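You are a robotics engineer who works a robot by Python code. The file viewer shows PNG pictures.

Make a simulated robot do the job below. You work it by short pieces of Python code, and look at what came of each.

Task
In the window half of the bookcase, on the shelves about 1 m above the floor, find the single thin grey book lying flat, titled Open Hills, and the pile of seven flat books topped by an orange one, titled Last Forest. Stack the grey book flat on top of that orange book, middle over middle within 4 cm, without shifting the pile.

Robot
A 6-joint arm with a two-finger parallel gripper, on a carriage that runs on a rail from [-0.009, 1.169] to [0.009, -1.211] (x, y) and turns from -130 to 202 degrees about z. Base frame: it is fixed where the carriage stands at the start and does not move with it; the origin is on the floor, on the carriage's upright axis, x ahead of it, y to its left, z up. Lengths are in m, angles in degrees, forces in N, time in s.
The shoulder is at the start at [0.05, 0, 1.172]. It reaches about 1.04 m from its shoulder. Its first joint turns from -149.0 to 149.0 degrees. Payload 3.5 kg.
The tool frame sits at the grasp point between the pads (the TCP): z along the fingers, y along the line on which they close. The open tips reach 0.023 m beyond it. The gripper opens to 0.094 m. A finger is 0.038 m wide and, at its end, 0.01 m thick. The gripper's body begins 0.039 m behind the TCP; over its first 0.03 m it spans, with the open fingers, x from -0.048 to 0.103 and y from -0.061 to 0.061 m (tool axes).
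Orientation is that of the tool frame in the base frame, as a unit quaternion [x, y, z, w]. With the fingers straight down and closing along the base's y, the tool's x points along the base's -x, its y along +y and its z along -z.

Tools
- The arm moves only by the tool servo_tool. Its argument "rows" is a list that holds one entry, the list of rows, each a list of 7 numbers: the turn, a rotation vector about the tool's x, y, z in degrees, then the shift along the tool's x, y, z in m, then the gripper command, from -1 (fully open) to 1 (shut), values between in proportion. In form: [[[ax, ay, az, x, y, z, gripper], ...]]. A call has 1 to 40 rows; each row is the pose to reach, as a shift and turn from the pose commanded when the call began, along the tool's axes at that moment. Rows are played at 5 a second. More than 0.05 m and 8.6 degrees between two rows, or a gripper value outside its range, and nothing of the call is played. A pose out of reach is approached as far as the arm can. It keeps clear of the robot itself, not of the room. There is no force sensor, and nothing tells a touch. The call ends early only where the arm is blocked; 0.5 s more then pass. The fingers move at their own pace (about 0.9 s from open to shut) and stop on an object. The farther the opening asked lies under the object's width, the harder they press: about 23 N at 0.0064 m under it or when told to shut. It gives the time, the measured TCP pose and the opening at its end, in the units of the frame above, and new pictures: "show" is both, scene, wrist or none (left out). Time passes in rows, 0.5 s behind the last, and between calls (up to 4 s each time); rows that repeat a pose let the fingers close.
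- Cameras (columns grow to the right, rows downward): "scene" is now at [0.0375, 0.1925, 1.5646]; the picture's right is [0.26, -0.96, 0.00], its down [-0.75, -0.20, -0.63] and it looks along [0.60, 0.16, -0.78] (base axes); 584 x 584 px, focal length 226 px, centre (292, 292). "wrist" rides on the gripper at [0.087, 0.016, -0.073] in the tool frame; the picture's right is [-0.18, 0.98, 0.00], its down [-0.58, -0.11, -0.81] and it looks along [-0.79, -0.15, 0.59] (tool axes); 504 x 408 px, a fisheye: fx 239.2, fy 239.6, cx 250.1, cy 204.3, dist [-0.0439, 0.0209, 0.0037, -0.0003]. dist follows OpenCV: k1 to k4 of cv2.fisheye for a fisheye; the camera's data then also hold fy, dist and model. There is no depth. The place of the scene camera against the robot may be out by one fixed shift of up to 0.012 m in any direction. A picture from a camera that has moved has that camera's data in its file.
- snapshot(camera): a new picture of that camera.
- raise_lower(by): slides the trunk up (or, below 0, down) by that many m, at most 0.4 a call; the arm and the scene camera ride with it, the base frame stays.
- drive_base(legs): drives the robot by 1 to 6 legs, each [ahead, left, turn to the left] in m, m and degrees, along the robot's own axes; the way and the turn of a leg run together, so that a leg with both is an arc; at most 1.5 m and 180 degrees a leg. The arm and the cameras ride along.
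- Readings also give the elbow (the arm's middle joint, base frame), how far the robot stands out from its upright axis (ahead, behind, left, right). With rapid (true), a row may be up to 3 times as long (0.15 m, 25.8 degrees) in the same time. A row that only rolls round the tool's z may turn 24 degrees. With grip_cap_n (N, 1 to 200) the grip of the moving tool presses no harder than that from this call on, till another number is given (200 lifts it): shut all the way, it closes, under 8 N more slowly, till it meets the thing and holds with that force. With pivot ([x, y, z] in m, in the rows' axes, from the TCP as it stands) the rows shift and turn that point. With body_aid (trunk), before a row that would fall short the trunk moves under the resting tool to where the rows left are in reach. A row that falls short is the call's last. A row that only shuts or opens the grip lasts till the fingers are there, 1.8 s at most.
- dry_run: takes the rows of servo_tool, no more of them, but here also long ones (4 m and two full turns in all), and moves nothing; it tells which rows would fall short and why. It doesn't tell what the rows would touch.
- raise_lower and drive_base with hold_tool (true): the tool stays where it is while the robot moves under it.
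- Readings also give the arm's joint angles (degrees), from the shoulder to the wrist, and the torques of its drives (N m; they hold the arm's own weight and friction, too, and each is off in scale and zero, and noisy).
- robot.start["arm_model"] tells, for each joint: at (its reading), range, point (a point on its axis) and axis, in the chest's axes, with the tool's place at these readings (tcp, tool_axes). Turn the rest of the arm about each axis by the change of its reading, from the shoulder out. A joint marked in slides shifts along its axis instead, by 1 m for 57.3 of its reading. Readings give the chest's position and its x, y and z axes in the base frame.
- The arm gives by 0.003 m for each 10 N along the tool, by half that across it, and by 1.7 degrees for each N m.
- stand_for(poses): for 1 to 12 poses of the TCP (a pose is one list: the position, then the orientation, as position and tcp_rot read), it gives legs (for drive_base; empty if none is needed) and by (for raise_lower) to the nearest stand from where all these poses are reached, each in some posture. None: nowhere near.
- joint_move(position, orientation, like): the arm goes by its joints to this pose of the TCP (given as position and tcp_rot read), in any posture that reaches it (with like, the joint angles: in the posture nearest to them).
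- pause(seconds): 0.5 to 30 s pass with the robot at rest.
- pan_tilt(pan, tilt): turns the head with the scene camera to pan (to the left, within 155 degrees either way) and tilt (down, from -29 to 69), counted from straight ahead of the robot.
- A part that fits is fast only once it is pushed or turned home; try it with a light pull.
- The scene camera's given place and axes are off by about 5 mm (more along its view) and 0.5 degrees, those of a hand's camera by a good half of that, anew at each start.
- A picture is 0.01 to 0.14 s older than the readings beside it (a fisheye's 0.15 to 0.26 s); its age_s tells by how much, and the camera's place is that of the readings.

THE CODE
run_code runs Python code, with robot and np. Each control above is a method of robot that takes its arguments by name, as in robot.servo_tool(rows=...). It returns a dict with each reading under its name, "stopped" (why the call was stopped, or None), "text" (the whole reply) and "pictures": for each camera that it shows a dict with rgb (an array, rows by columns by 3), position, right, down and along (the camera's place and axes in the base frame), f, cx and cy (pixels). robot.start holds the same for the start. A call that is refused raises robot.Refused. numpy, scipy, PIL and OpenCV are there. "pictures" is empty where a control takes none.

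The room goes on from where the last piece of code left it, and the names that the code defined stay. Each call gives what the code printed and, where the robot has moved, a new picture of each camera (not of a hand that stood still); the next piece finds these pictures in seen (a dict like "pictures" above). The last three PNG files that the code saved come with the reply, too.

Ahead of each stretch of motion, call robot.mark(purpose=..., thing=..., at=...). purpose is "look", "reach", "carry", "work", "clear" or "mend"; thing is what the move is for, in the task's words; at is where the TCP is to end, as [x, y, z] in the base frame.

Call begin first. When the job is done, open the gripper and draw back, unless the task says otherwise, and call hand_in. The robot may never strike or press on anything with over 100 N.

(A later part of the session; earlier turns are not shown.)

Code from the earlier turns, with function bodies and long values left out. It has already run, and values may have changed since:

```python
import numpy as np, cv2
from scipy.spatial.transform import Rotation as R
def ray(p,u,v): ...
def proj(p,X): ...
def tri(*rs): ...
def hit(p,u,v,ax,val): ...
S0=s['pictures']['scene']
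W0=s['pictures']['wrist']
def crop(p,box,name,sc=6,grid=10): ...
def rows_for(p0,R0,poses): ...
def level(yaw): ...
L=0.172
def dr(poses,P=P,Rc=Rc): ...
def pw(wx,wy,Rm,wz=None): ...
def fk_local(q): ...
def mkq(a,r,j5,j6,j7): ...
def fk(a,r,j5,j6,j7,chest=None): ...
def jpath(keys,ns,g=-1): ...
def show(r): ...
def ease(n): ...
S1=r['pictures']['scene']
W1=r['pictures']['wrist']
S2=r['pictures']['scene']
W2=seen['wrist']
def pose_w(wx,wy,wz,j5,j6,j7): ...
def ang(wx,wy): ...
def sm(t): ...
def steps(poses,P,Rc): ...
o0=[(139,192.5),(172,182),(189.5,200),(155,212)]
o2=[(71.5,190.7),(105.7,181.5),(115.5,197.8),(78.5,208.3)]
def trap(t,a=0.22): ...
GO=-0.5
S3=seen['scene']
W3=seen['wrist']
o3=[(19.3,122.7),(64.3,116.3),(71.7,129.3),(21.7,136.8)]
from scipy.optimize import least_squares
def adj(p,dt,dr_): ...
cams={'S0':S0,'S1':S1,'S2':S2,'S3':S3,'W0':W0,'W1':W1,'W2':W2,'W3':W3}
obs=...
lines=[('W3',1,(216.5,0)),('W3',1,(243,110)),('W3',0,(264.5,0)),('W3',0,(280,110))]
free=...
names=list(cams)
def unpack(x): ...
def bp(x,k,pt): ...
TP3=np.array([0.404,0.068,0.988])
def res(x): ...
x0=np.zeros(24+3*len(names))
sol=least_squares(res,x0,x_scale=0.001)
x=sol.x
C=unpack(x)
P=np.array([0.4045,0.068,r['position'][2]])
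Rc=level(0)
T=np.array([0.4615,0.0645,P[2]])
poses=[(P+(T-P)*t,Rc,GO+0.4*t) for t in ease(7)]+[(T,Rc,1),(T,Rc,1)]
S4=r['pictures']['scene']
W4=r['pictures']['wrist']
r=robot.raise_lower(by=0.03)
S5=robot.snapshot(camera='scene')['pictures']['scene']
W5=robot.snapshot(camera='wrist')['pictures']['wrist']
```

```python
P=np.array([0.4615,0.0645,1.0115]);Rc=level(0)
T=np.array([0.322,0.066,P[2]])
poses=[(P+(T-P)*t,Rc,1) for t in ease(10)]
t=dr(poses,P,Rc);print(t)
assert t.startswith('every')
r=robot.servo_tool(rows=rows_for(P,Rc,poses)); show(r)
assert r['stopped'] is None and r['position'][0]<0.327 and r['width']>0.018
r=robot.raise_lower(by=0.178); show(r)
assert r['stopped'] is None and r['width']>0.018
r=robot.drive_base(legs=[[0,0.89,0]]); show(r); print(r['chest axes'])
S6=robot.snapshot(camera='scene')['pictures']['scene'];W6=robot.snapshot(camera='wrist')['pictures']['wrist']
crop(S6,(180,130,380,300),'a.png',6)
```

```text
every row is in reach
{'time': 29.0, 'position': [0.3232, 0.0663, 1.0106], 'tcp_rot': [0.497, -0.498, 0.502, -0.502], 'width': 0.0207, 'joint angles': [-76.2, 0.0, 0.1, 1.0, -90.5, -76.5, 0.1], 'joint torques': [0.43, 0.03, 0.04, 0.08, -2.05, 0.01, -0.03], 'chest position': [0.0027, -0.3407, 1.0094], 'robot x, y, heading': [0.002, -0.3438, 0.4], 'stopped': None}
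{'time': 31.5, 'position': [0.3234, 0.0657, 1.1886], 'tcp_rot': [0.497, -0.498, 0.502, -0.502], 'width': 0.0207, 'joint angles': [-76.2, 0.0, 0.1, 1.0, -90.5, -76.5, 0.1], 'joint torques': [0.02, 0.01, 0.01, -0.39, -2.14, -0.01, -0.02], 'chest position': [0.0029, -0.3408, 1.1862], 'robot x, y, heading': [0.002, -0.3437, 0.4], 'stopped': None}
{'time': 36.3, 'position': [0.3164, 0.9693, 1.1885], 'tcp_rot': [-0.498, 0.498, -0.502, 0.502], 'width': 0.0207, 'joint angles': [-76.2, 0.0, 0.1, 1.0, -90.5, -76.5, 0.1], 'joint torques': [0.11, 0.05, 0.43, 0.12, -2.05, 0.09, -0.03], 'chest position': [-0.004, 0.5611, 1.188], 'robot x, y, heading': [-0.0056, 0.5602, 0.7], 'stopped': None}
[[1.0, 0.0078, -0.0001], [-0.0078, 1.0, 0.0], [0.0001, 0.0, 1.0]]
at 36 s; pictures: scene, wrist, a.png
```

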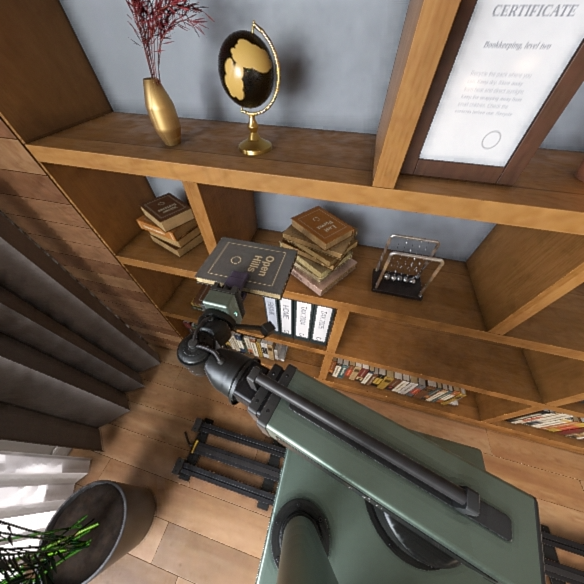

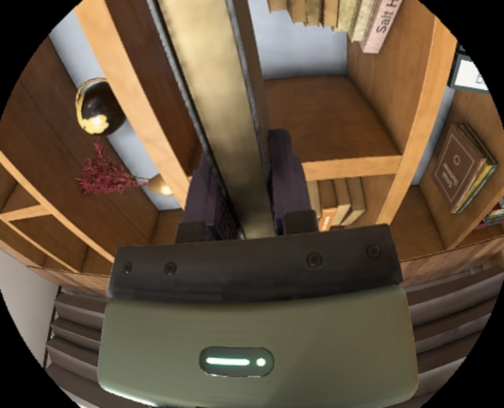

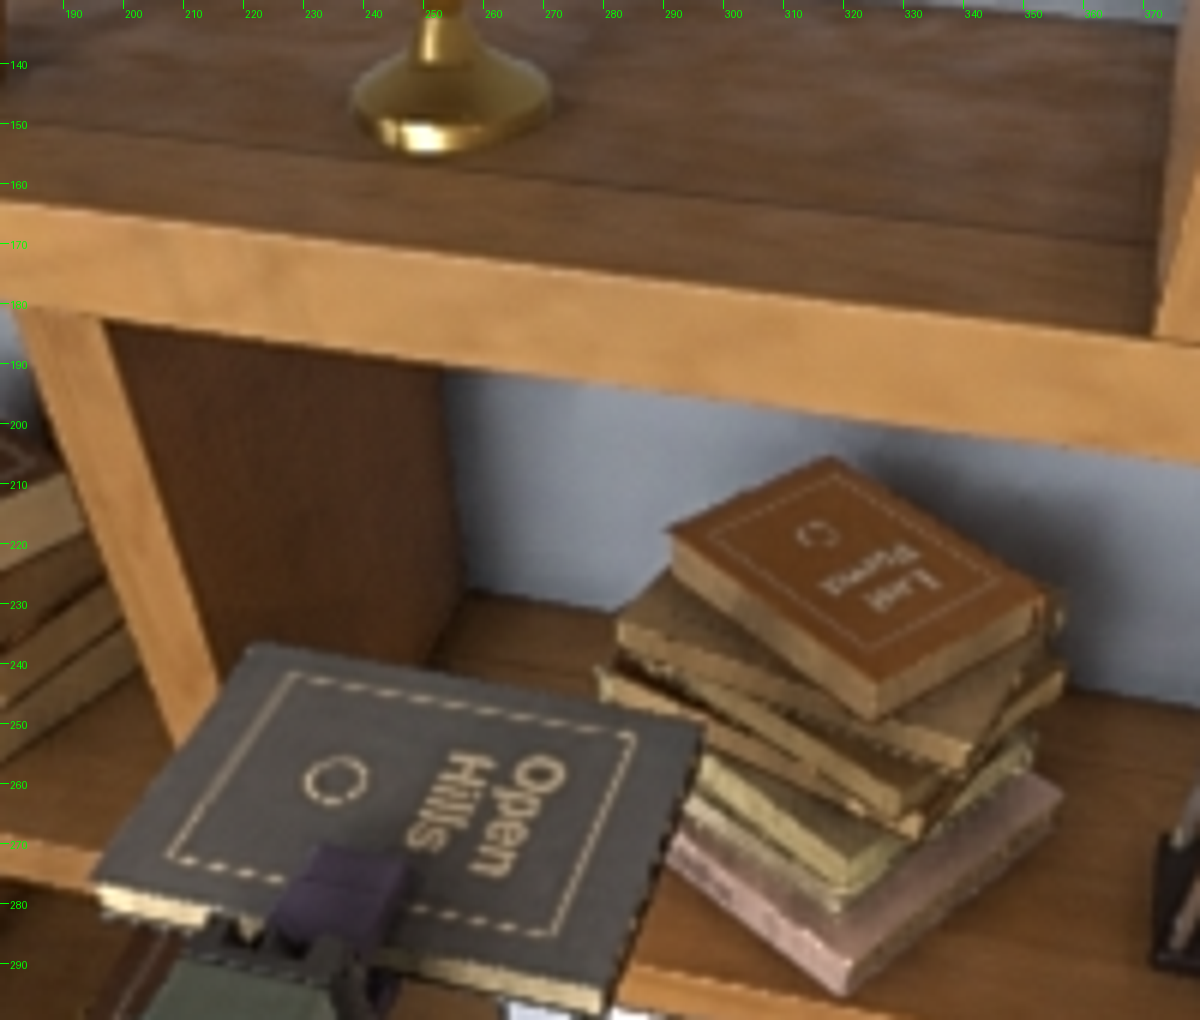

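```python
crop(S6,(270,195,370,300),'a.png',11,5)
crop(W6,(230,0,430,110),'b.png',6,10)
CS=lambda p:adj(p,x[:3],x[3:6]); CW=lambda p:adj(p,x[6:9],x[9:12])
S6c=CS(S6)
o6=[(290.7,217.3),(317.5,205),(353.7,228.5),(325.3,244)]
O=[]
for a,b,c,d in zip(o0,o2,o3,o6):
    X,e=tri(ray(C['S0'],*a),ray(C['S2'],*b),ray(C['S3'],*c),ray(S6c,*d));O.append(X);print(X,np.round(e,4))
O=np.array(O);print(O.mean(0),[np.linalg.norm(O[i]-O[(i+1)%4]) for i in range(4)])
print('pink',tri(ray(C['S0'],170.5,264),ray(C['S3'],58.5,205.5),ray(S6c,319.8,295.5)))
print('held',[hit(S6c,*q,2,1.199) for q in [(221,236.5),(297,249.3),(280,294),(194.7,276)]])
```

```text
[0.6507 0.9367 1.152 ] [0.0015 0.0015 0.0007 0.003 ]
[0.7526 0.8676 1.15  ] [0.0011 0.0007 0.0011 0.002 ]
[0.6522 0.7316 1.1498] [0.0021 0.0006 0.0013 0.0011]
[0.5539 0.8031 1.1515] [0.0016 0.0012 0.0003 0.0007]
[0.6524 0.8347 1.1509] [np.float64(0.12308061053075794), np.float64(0.1690660916283821), np.float64(0.12153805842778062), np.float64(0.16493686429618415)]
pink (array([0.4994, 0.7924, 0.9718]), [0.0011750963364480316, 0.00107385347668765, 0.002139378745586421])
held [array([0.4505, 1.075 , 1.199 ]), array([0.455 , 0.8646, 1.199 ]), array([0.3052, 0.8634, 1.199 ]), array([0.3031, 1.0679, 1.199 ])]
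at 36 s; pictures: a.png, b.png
```

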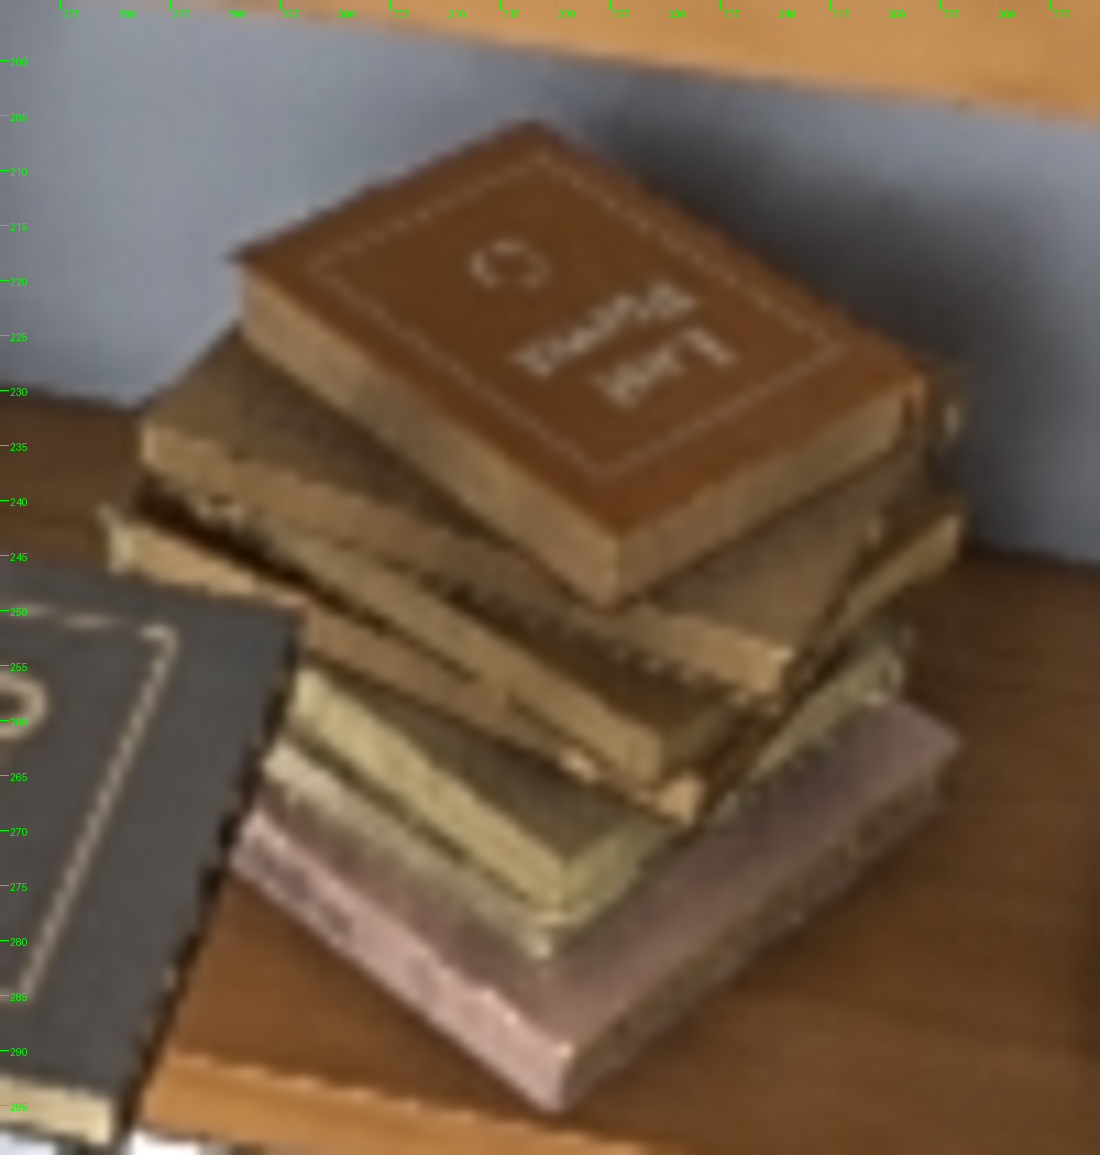

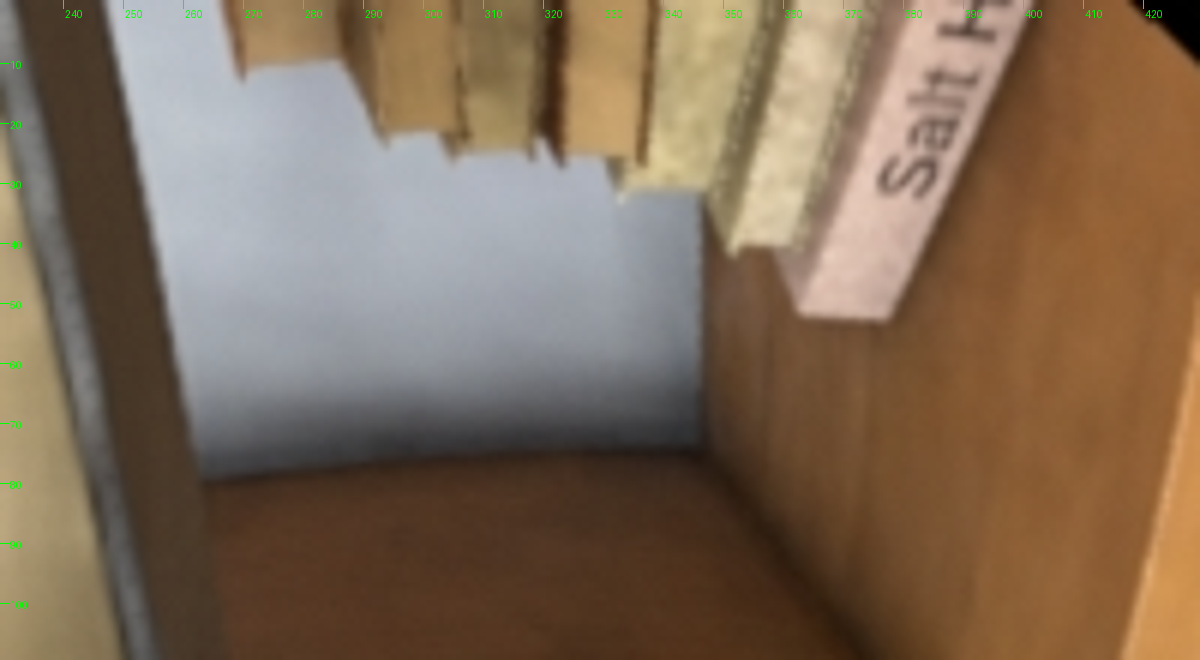

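```python
print('A by wrist',tri(ray(CW(W6),270,13),ray(S6c,290.2,217.8)))
print('tip by scene',hit(S6c,232,270.3,2,1.209),hit(S6c,247,272.5,2,1.209))
OC=O.mean(0);YAW=-36.;nv=np.array([np.cos(np.radians(YAW)),np.sin(np.radians(YAW)),0])
P=np.array([0.3160,0.9693,1.1885]);y0=0.45;Rc=level(y0)
T=OC-0.090*nv;T[2]=P[2]
Wa=P-L*Rc.apply([0,0,1]);Wb=T-L*nv
poses=[]
for t in np.linspace(0,1,21)[1:]:
    u=sm(t);v=sm(t/0.85);Rm=level(y0+(YAW-y0)*v)
    poses.append((Wa+(Wb-Wa)*u+L*Rm.apply([0,0,1]),Rm,1))
print(T,steps(poses,P,Rc));t=dr(poses,P,Rc);print(t)
assert t.startswith('every')
robot.mark(purpose='carry',thing='grey book Open Hills',at=[float(T[0]),float(T[1]),1.162])
r=robot.servo_tool(rows=rows_for(P,Rc,poses),show='both'); show(r)
S7=r['pictures']['scene'];W7=r['pictures']['wrist']
crop(S7,(240,170,380,310),'a.png',8,10)
crop(W7,(180,0,440,250),'b.png',4,10)
```

```text
A by wrist (array([0.6455, 0.937 , 1.1571]), [0.0007046397174200747, 0.0007046397174201131])
tip by scene [0.3343 0.9869 1.209 ] [0.337  0.9512 1.209 ]
[0.5795 0.8876 1.1885] [0.0203 3.2125]
would fall short: row 16, 17, 18, 19 (row 16: the arm can't take that pose from this posture; short by 0.015 m and 1.0 degrees; no clear posture reaches the last pose from here; with body_aid the robot looks for a place from which the rows are in reach)
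Traceback (most recent call last):
  File "code20", line 13, in <module>
    assert t.startswith('every')
           ~~~~~~~~~~~~^^^^^^^^^
AssertionError
at 36 s; pictures: scene, wrist
```

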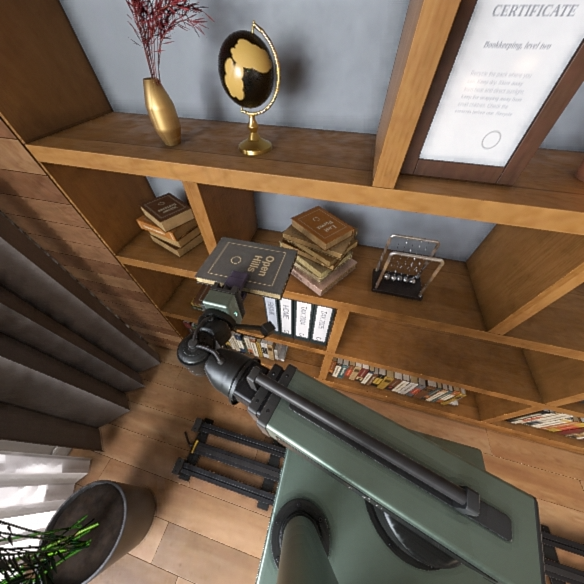

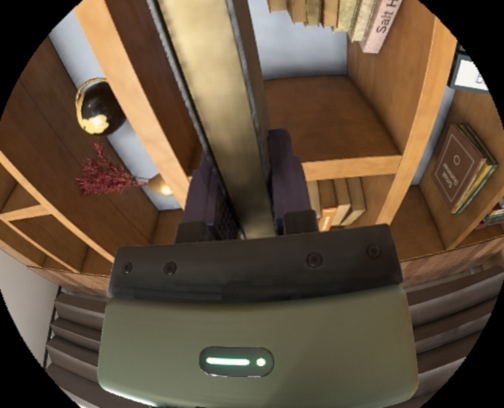

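```python
Rm0=R.from_quat([-0.498,0.498,-0.502,0.502]);print(Rm0.as_matrix().T)
def plan(P,Rc):
    Wa=P-L*Rc.apply([0,0,1]);Wb=T-L*nv;Wb[2]=Wa[2]
    d=(level(y0).inv()*Rc).as_rotvec();o=[]
    for t in np.linspace(0,1,21)[1:]:
        u=sm(t);v=sm(t/0.85);Rm=level(y0+(YAW-y0)*v)*R.from_rotvec(d*(1-v))
        o.append((Wa+(Wb-Wa)*u+L*Rm.apply([0,0,1]),Rm,1))
    return o
poses=plan(P,Rm0);t=dr(poses,P,Rm0);print(t,poses[-1][0])
if t.startswith('every'):
    robot.mark(purpose='carry',thing='grey book Open Hills',at=[float(T[0]),float(T[1]),1.162])
    r=robot.servo_tool(rows=rows_for(P,Rm0,poses),show='both'); show(r)
    S7=r['pictures']['scene'];W7=r['pictures']['wrist']
    crop(S7,(240,170,380,310),'a.png',8,10)
    crop(W7,(180,0,440,250),'b.png',4,10)
```

```text
[[ 0.    -1.     0.   ]
 [ 0.008  0.    -1.   ]
 [ 1.     0.     0.008]]
every row is in reach [0.5795 0.8876 1.1871]
{'time': 40.6, 'position': [0.5789, 0.8897, 1.1861], 'tcp_rot': [0.321, -0.628, 0.631, -0.324], 'width': 0.0207, 'joint angles': [-47.0, 0.0, 4.8, 5.6, -90.2, -83.2, 0.3], 'joint torques': [-0.07, 0.04, 0.21, 0.03, -2.12, 0.04, -0.03], 'chest position': [-0.003, 0.5604, 1.1859], 'robot x, y, heading': [-0.0056, 0.5605, 0.7], 'stopped': None}
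at 41 s; pictures: scene, wrist, a.png, b.png
```

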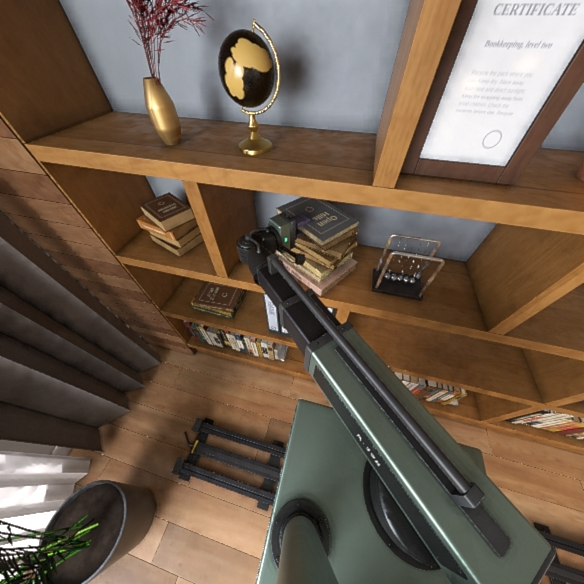

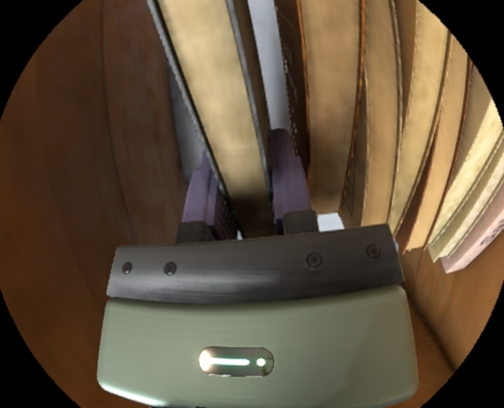

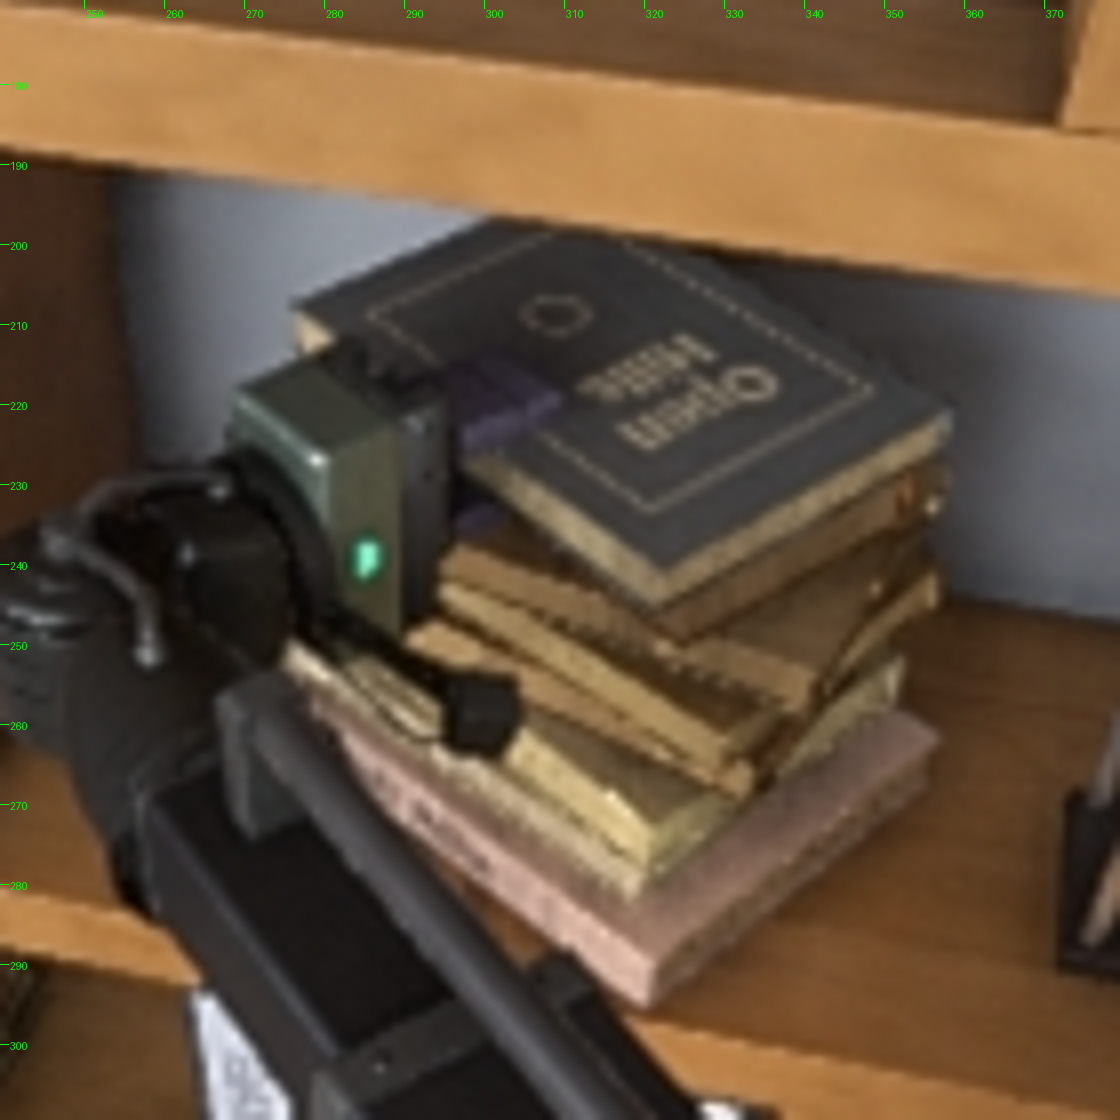

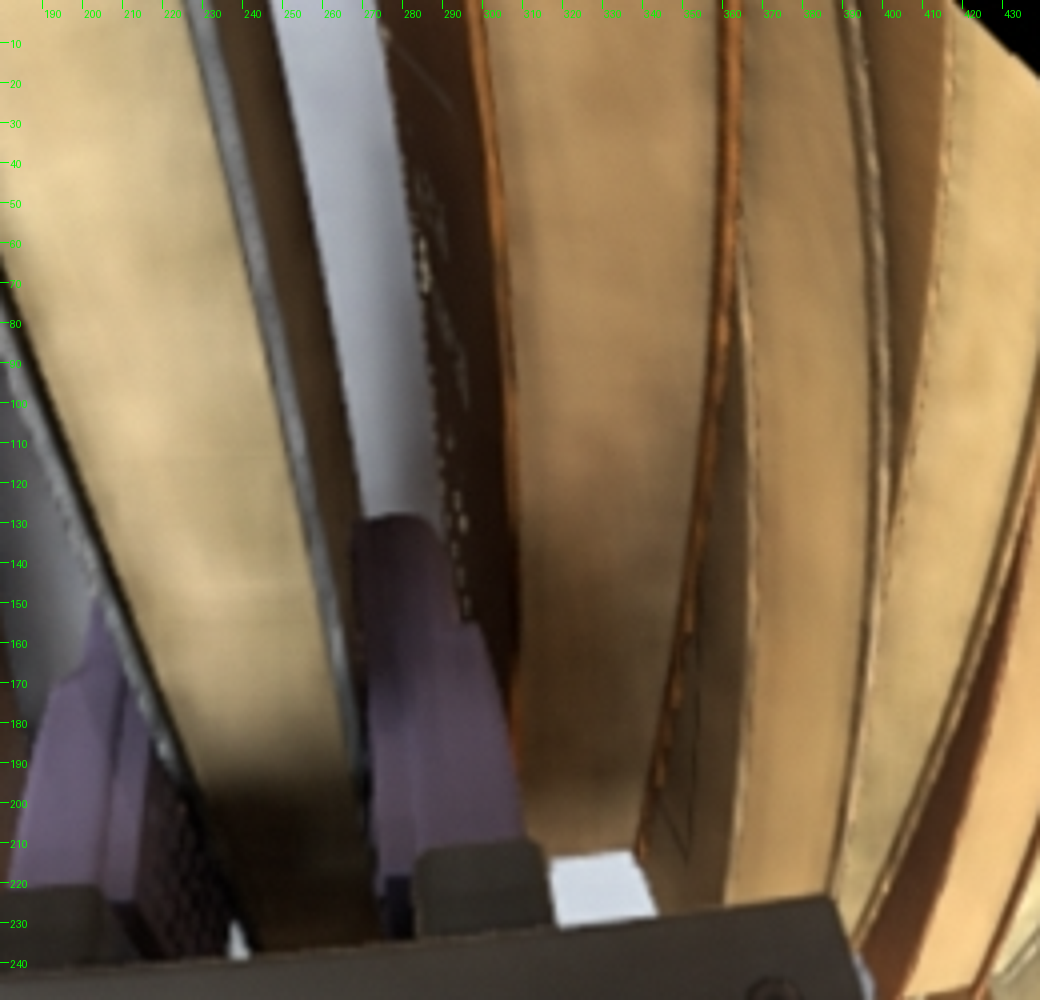

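```python
P7=np.array(r['position']);R7=R.from_quat(r['tcp_rot'])
print(R7.as_matrix().T)
# wrist camera in tool frame, averaged over pictures
def toolcam(p,Pp,Rp):
    q=dict(p);q['position']=np.array([0.087,0.016,-0.073])
    for k in('right','down','along'):q[k]=Rp.inv().apply(p[k])
    return q
for nm,cam in (('raw',toolcam(W7,P7,R7)),('corr',CW(toolcam(W7,P7,R7)))):
    print(nm,'tip',hit(cam,267.5,129.5,0,0.019),hit(cam,286,128.5,0,0.019))
    for zz in (0.025,0.029,0.033):
        print(zz,'top',[hit(cam,*q,2,zz)[:2].round(4).tolist() for q in [(296,0),(305,100),(307,160)]],'bot',[hit(cam,*q,2,zz)[:2].round(4).tolist() for q in [(365,0),(361,100),(342,213)]],'end',hit(cam,327,213,2,zz+0.003)[:2])
    print(' far top',[hit(cam,*q,2,0.151)[:2].round(4).tolist() for q in [(272,0),(287,100)]])
    print(' grey near bot',[hit(cam,*q,2,-0.008)[:2].round(4).tolist() for q in [(234,0),(253,100)]],'top',[hit(cam,*q,2,-0.008)[:2].round(4).tolist() for q in [(146,0),(186,100)]],'far bot',[hit(cam,*q,2,0.139)[:2].round(4).tolist() for q in [(247,0),(266,100)]])
S7c=CS(S7)
G=np.array([hit(S7c,*q,2,z) for q,z in [((275.7,207.3),1.1965),((322.3,241.5),1.1965),((358.5,221),1.194)]]);print(G,R7.inv().apply(G-P7))
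print('orange in tool',R7.inv().apply(O-P7))
```

```text
[[-0.5842 -0.8116 -0.0018]
 [ 0.0057 -0.0018 -1.    ]
 [ 0.8116 -0.5842  0.0057]]
raw tip [0.019  0.0119 0.0212] [0.019  0.0208 0.0201]
0.025 top [[0.0783, 0.032], [0.0309, 0.0315], [-0.0084, 0.0312]] bot [[0.0784, 0.0599], [0.0291, 0.0598], [-0.0686, 0.0594]] end [-0.0706  0.0478]
0.029 top [[0.078, 0.0327], [0.0286, 0.0321], [-0.0123, 0.0318]] bot [[0.0781, 0.0617], [0.0268, 0.0616], [-0.0749, 0.0611]] end [-0.0769  0.0491]
0.033 top [[0.0776, 0.0333], [0.0264, 0.0328], [-0.0161, 0.0325]] bot [[0.0777, 0.0635], [0.0244, 0.0634], [-0.0813, 0.0629]] end [-0.0831  0.0504]
 far top [[0.0693, 0.0322], [-0.0389, 0.0322]]
 grey near bot [[0.0835, 0.0115], [0.0521, 0.0105]] top [[0.0909, -0.0099], [0.0569, -0.0095]] far bot [[0.0735, 0.0116], [-0.0291, 0.0107]]
corr tip [0.019  0.0117 0.0233] [0.019  0.0204 0.0223]
0.025 top [[0.0775, 0.0305], [0.0321, 0.0304], [-0.0056, 0.0305]] bot [[0.0779, 0.0572], [0.0307, 0.0575], [-0.0629, 0.058]] end [-0.0652  0.047 ]
0.029 top [[0.0772, 0.0311], [0.0298, 0.031], [-0.0095, 0.0311]] bot [[0.0776, 0.059], [0.0283, 0.0593], [-0.0692, 0.0598]] end [-0.0715  0.0483]
0.033 top [[0.0769, 0.0317], [0.0275, 0.0317], [-0.0134, 0.0318]] bot [[0.0773, 0.0608], [0.026, 0.0611], [-0.0756, 0.0616]] end [-0.0777  0.0496]
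 far top [[0.0685, 0.0306], [-0.0377, 0.0316]]
 grey near bot [[0.0824, 0.011], [0.0529, 0.0103]] top [[0.0892, -0.0093], [0.0572, -0.0086]] far bot [[0.0725, 0.0104], [-0.0281, 0.0104]]
[[0.6286 0.9785 1.1965]
 [0.5048 0.8087 1.1965]
 [0.6279 0.7243 1.194 ]] [[-0.1011 -0.0103 -0.0115]
 [ 0.109  -0.0107 -0.0127]
 [ 0.1056 -0.0073  0.1365]]
orange in tool [[-0.08    0.0344  0.0306]
 [-0.0835  0.0371  0.1536]
 [ 0.0856  0.037   0.1517]
 [ 0.085   0.0346  0.0302]]
at 41 s; pictures: none, as the robot has not moved
```

```python
robot.mark(purpose='carry',thing='grey book Open Hills',at=[0.5825,0.887,1.164])
r=robot.servo_tool(rows=[[[0,0,0,0,0,0.0045,1]]]); show(r)
r=robot.raise_lower(by=-0.022); show(r)
S8=robot.snapshot(camera='scene')['pictures']['scene'];W8=robot.snapshot(camera='wrist')['pictures']['wrist']
crop(S8,(240,170,380,310),'a.png',8,10)
crop(W8,(180,0,440,250),'b.png',4,10)
```

```text
{'time': 41.2, 'position': [0.5833, 0.8861, 1.1863], 'tcp_rot': [-0.323, 0.63, -0.629, 0.322], 'width': 0.0207, 'joint angles': [-46.6, 0.0, 4.8, 5.6, -90.0, -82.8, -0.1], 'joint torques': [0.39, 0.03, -0.1, -0.08, -2.19, 0.07, 0.03], 'chest position': [-0.0032, 0.5605, 1.1859], 'robot x, y, heading': [-0.0056, 0.5605, 0.7], 'stopped': None}
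{'time': 42.2, 'position': [0.5817, 0.8863, 1.1652], 'tcp_rot': [0.321, -0.628, 0.631, -0.322], 'width': 0.0207, 'joint angles': [-46.6, 0.0, 4.8, 5.6, -90.3, -82.8, 0.0], 'joint torques': [0.49, 0.04, -0.03, -0.07, -1.45, -0.03, -0.13], 'chest position': [-0.0042, 0.5606, 1.1645], 'robot x, y, heading': [-0.0056, 0.5605, 0.7], 'stopped': None}
at 42 s; pictures: scene, wrist, a.png, b.png
```

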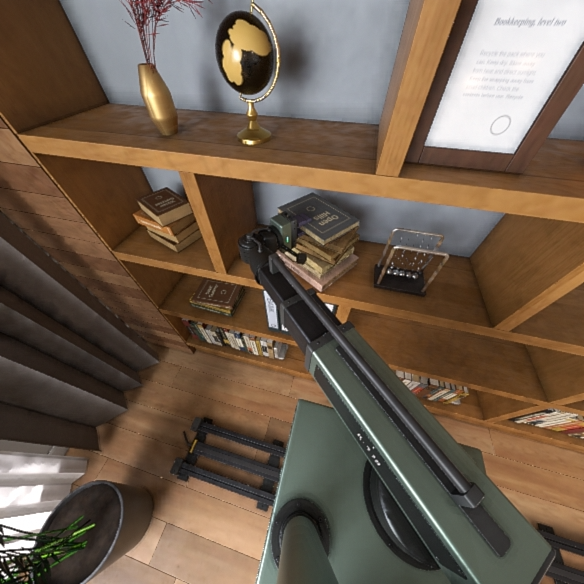

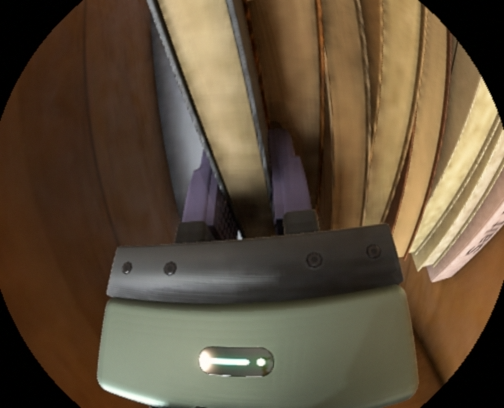

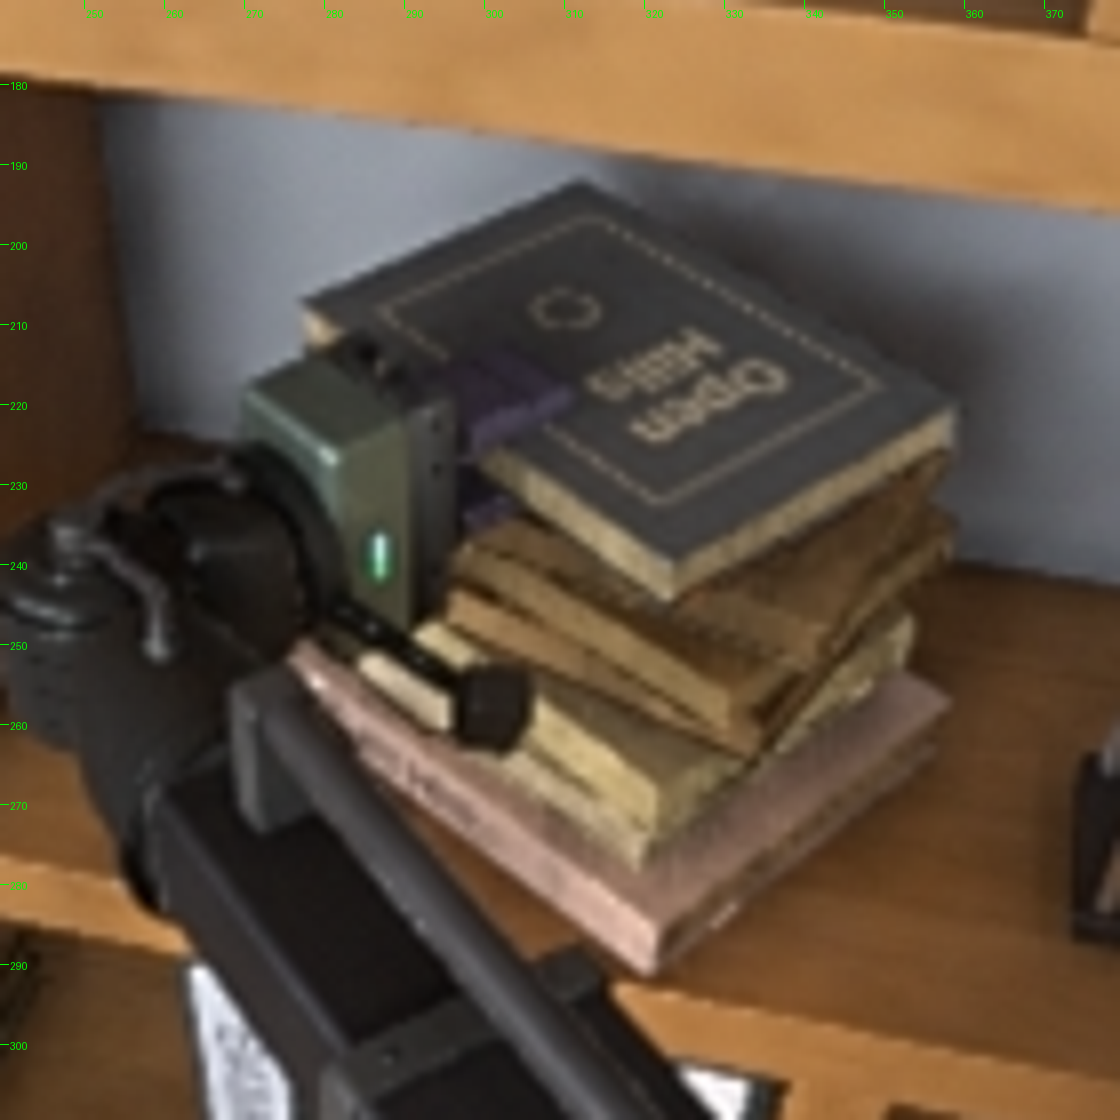

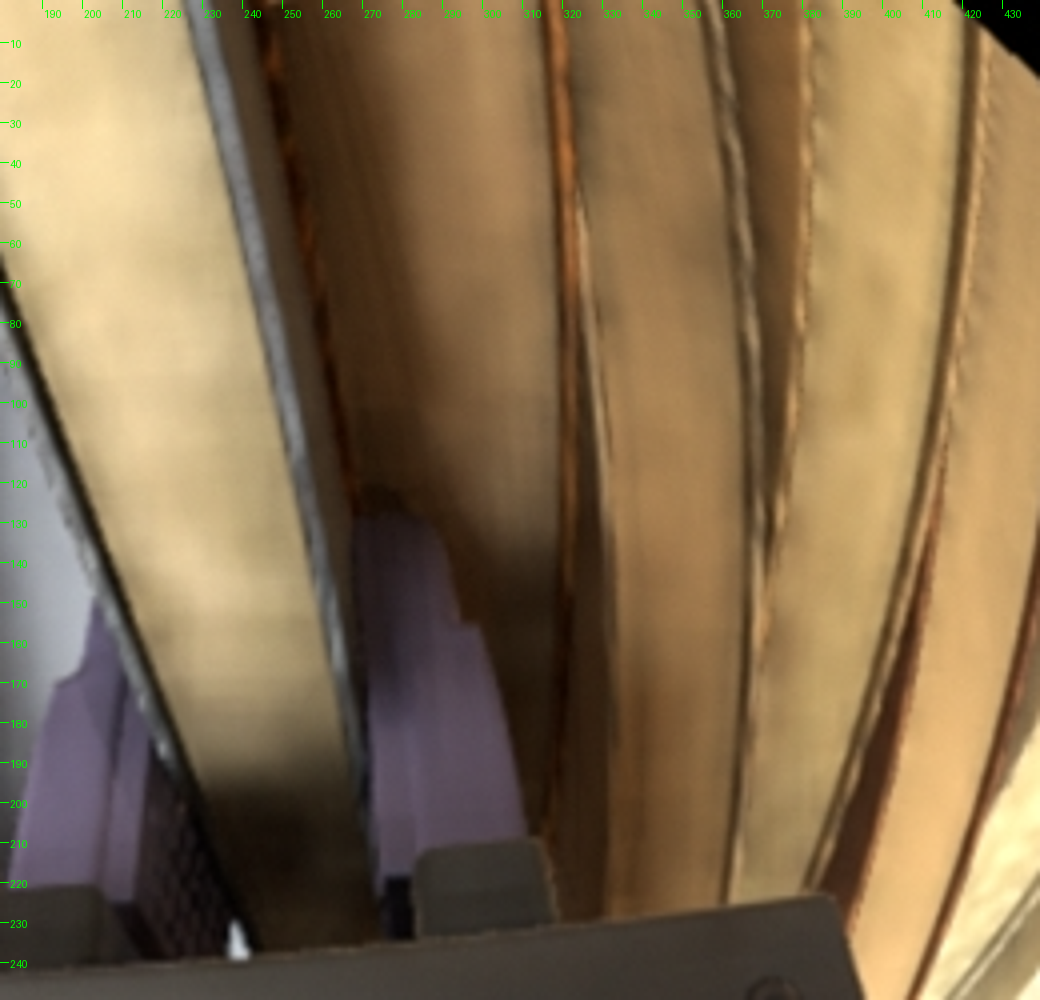

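```python
P=np.array([0.5825,0.8862,1.165]);Rc=level(-35.8);zt_=Rc.apply([0,0,1])
g0=0.27
poses=[(P,Rc,g0),(P,Rc,g0)]
B0=P;B1=P-0.085*zt_;B2=B1+np.array([-0.085,0,0])
for t in ease(14):
    p=(1-t)**2*B0+2*t*(1-t)*B1+t*t*B2
    back=-(p-P)@zt_
    poses.append((p,Rc,g0+(-1-g0)*float(np.clip((back-0.065)/0.07,0,1))))
print([(round(float(-(p-P)@zt_),3),round(g,2)) for p,_,g in poses],B2)
t=dr(poses,P,Rc);print(t)
if t.startswith('every'):
    robot.mark(purpose='clear',thing='grey book Open Hills',at=[float(v) for v in B2])
    r=robot.servo_tool(rows=rows_for(P,Rc,poses)); show(r)
    S9=robot.snapshot(camera='scene')['pictures']['scene'];W9=robot.snapshot(camera='wrist')['pictures']['wrist']
    crop(S9,(265,185,370,300),'a.png',10,5)
    crop(W9,(190,0,440,200),'b.png',4,10)
```

```text
[(0.0, 0.27), (0.0, 0.27), (0.002, 0.27), (0.009, 0.27), (0.02, 0.27), (0.033, 0.27), (0.048, 0.27), (0.064, 0.27), (0.081, -0.02), (0.097, -0.31), (0.112, -0.59), (0.126, -0.84), (0.137, -1.0), (0.146, -1.0), (0.152, -1.0), (0.154, -1.0)] [0.4286 0.9359 1.165 ]
every row is in reach
{'time': 46.4, 'position': [0.4292, 0.937, 1.1648], 'tcp_rot': [0.319, -0.629, 0.632, -0.321], 'width': 0.0941, 'joint angles': [-62.5, 0.0, 3.5, 4.3, -90.3, -99.0, -0.1], 'joint torques': [0.24, 0.05, -0.12, 0.31, -1.1, 0.04, -0.01], 'chest position': [-0.0043, 0.5606, 1.1646], 'robot x, y, heading': [-0.0056, 0.5605, 0.7], 'stopped': None}
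at 46 s; pictures: scene, wrist, a.png, b.png
```

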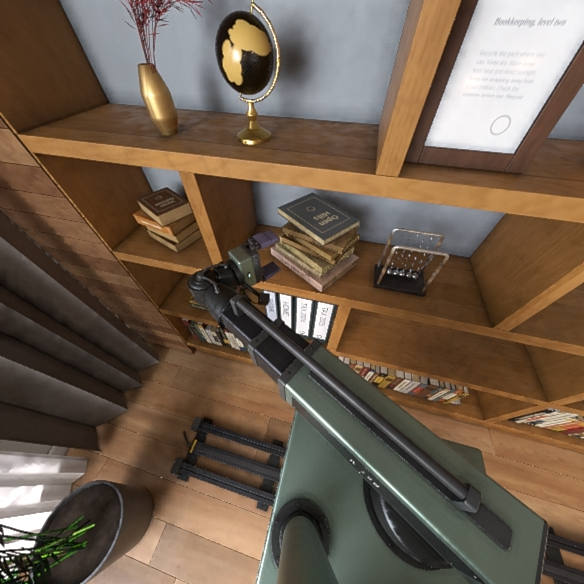

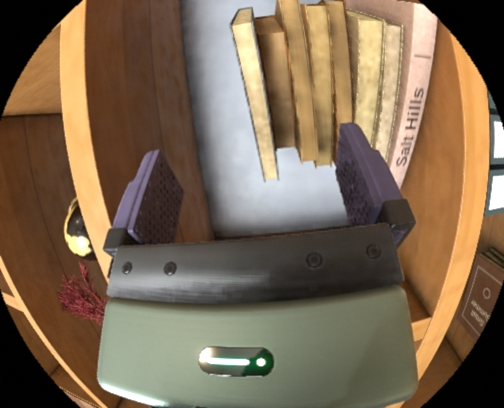

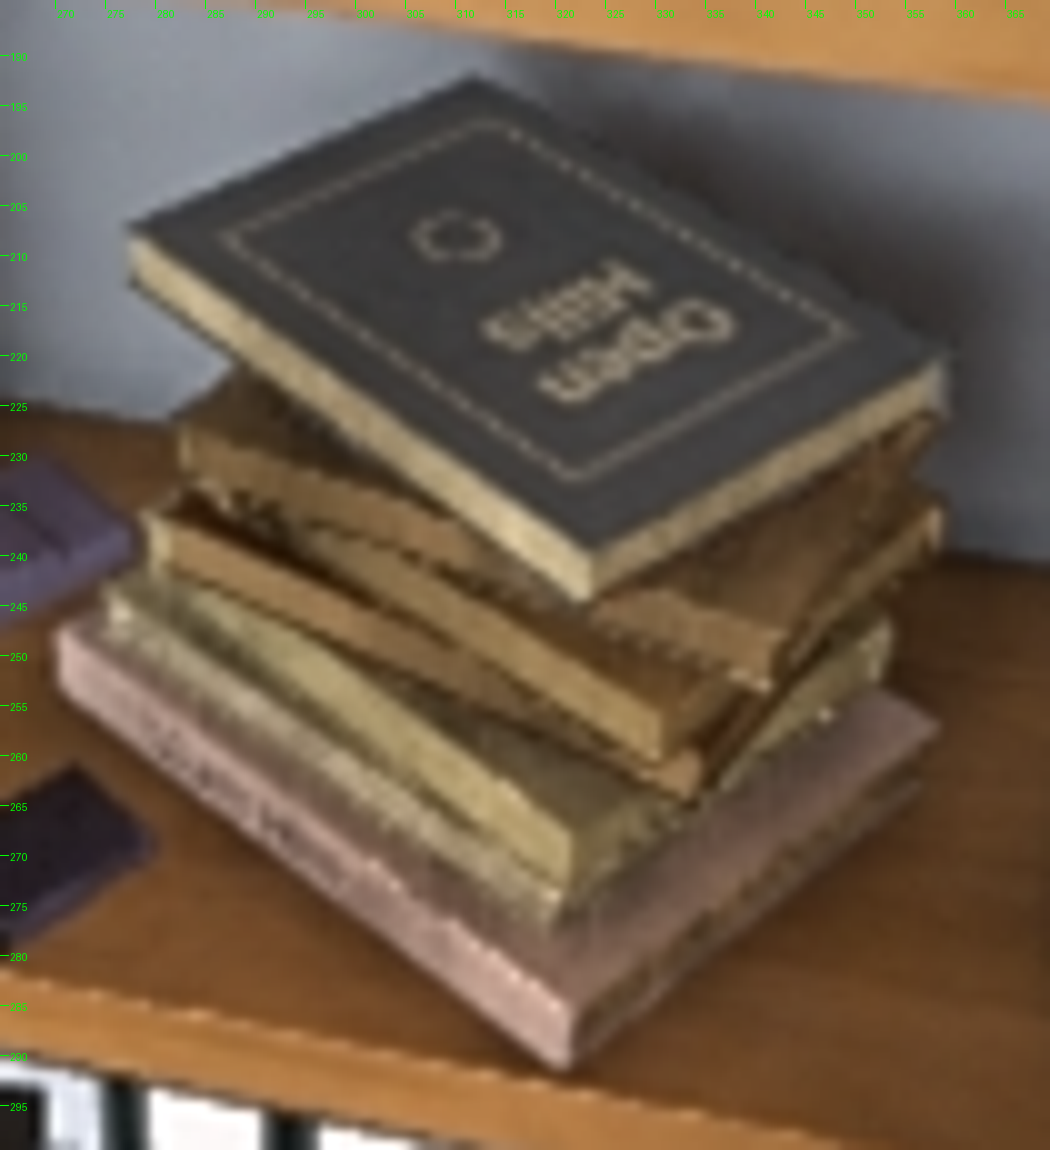

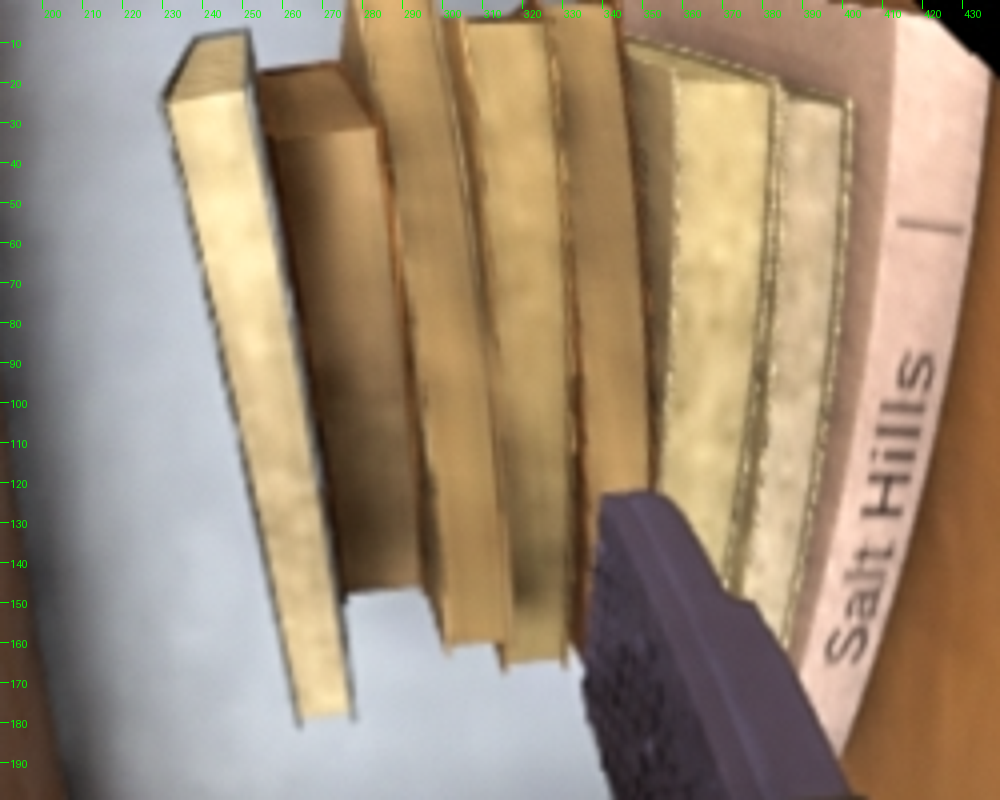

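```python
S9c=CS(S9);W9c=CW(W9)
for z in (1.172,1.175):
    G=np.array([hit(S9c,*q,2,z) for q in [(277,206.8),(312,191.7),(358.3,219.7),(322,239.3)]])
    print(z,G.mean(0),'offset',np.linalg.norm((G.mean(0)-OC)[:2]),[round(np.linalg.norm(G[i]-G[(i+1)%4]),3) for i in range(4)])
print('grey corners',tri(ray(S9c,277,206.8),ray(W9c,264,181)),tri(ray(S9c,322,239.3),ray(W9c,229.5,23)))
print('orange earlier corners now at',proj(W9c,O).round(1).tolist(),proj(W9c,O-[0,0,0.029]).round(1).tolist())
from PIL import ImageDraw
im=crop(W9,(190,0,440,200),'b.png',4,10);d=ImageDraw.Draw(im)
for u,v in np.vstack([proj(W9c,O),proj(W9c,O-[0,0,0.029])]):
    X,Y=(u-190+.5)*4,(v+.5)*4;d.ellipse([X-4,Y-4,X+4,Y+4],outline=(255,0,0))
im.save('b.png')
for nm,a,b,z in [('pink',(319.8,295.7),(321,291.3),0.972),('pink r',(356.7,262),(358,257),1.0),('2nd',(341.5,254),(343,248),1.122)]:
    print(nm,hit(S6c,*a,2,z),hit(S9c,*b,2,z))
```

```text
1.172 [0.636  0.8512 1.172 ] offset 0.023234458258123963 [np.float64(0.148), np.float64(0.206), np.float64(0.146), np.float64(0.204)]
1.175 [0.6312 0.8505 1.175 ] offset 0.02635686690347642 [np.float64(0.147), np.float64(0.205), np.float64(0.145), np.float64(0.203)]
grey corners (array([0.6324, 0.9749, 1.1744]), [0.0006423084197274148, 0.000642308419727076]) (array([0.512 , 0.81  , 1.1746]), [0.0012951984248574906, 0.0012951984248574947])
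orange earlier corners now at [[277.3, 150.0], [273.3, 107.3], [258.2, 15.9], [259.0, 31.2]] [[298.2, 147.9], [289.5, 105.6], [278.2, 13.6], [287.9, 28.1]]
pink [0.501 0.792 0.972] [0.5023 0.7908 0.972 ]
pink r [0.6694 0.6895 1.    ] [0.6713 0.6905 1.    ]
2nd [0.5567 0.7514 1.122 ] [0.5572 0.7514 1.122 ]
at 46 s; pictures: b.png
```

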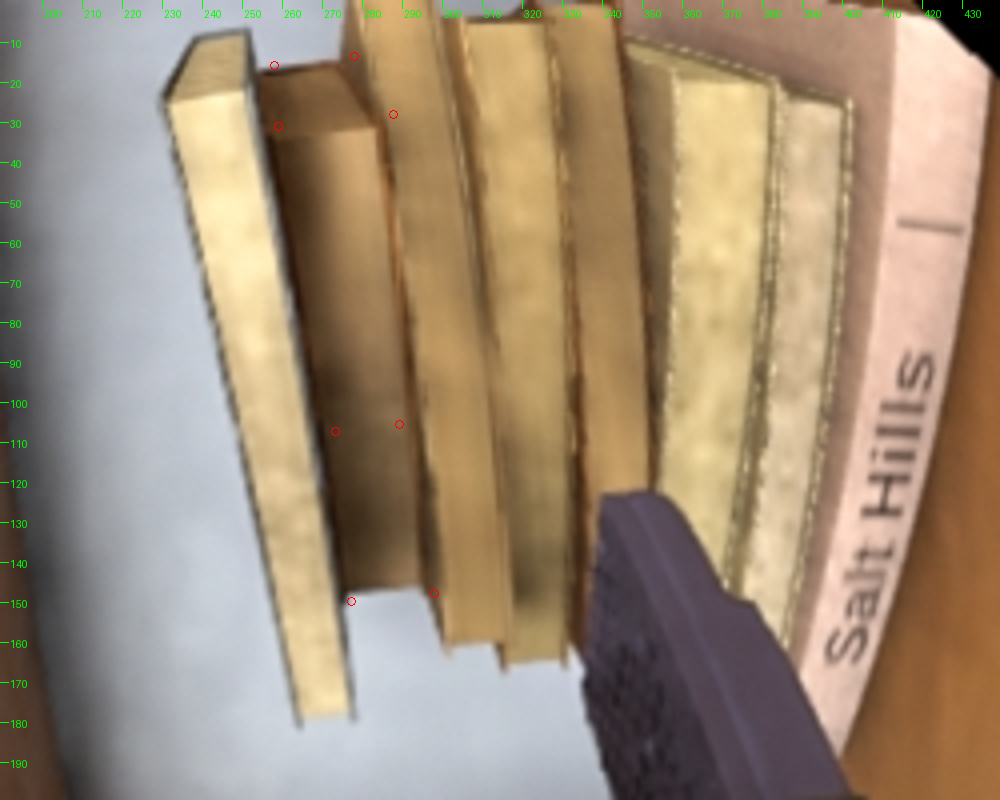

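Request:
hand_in()

```text
Handed in.
```

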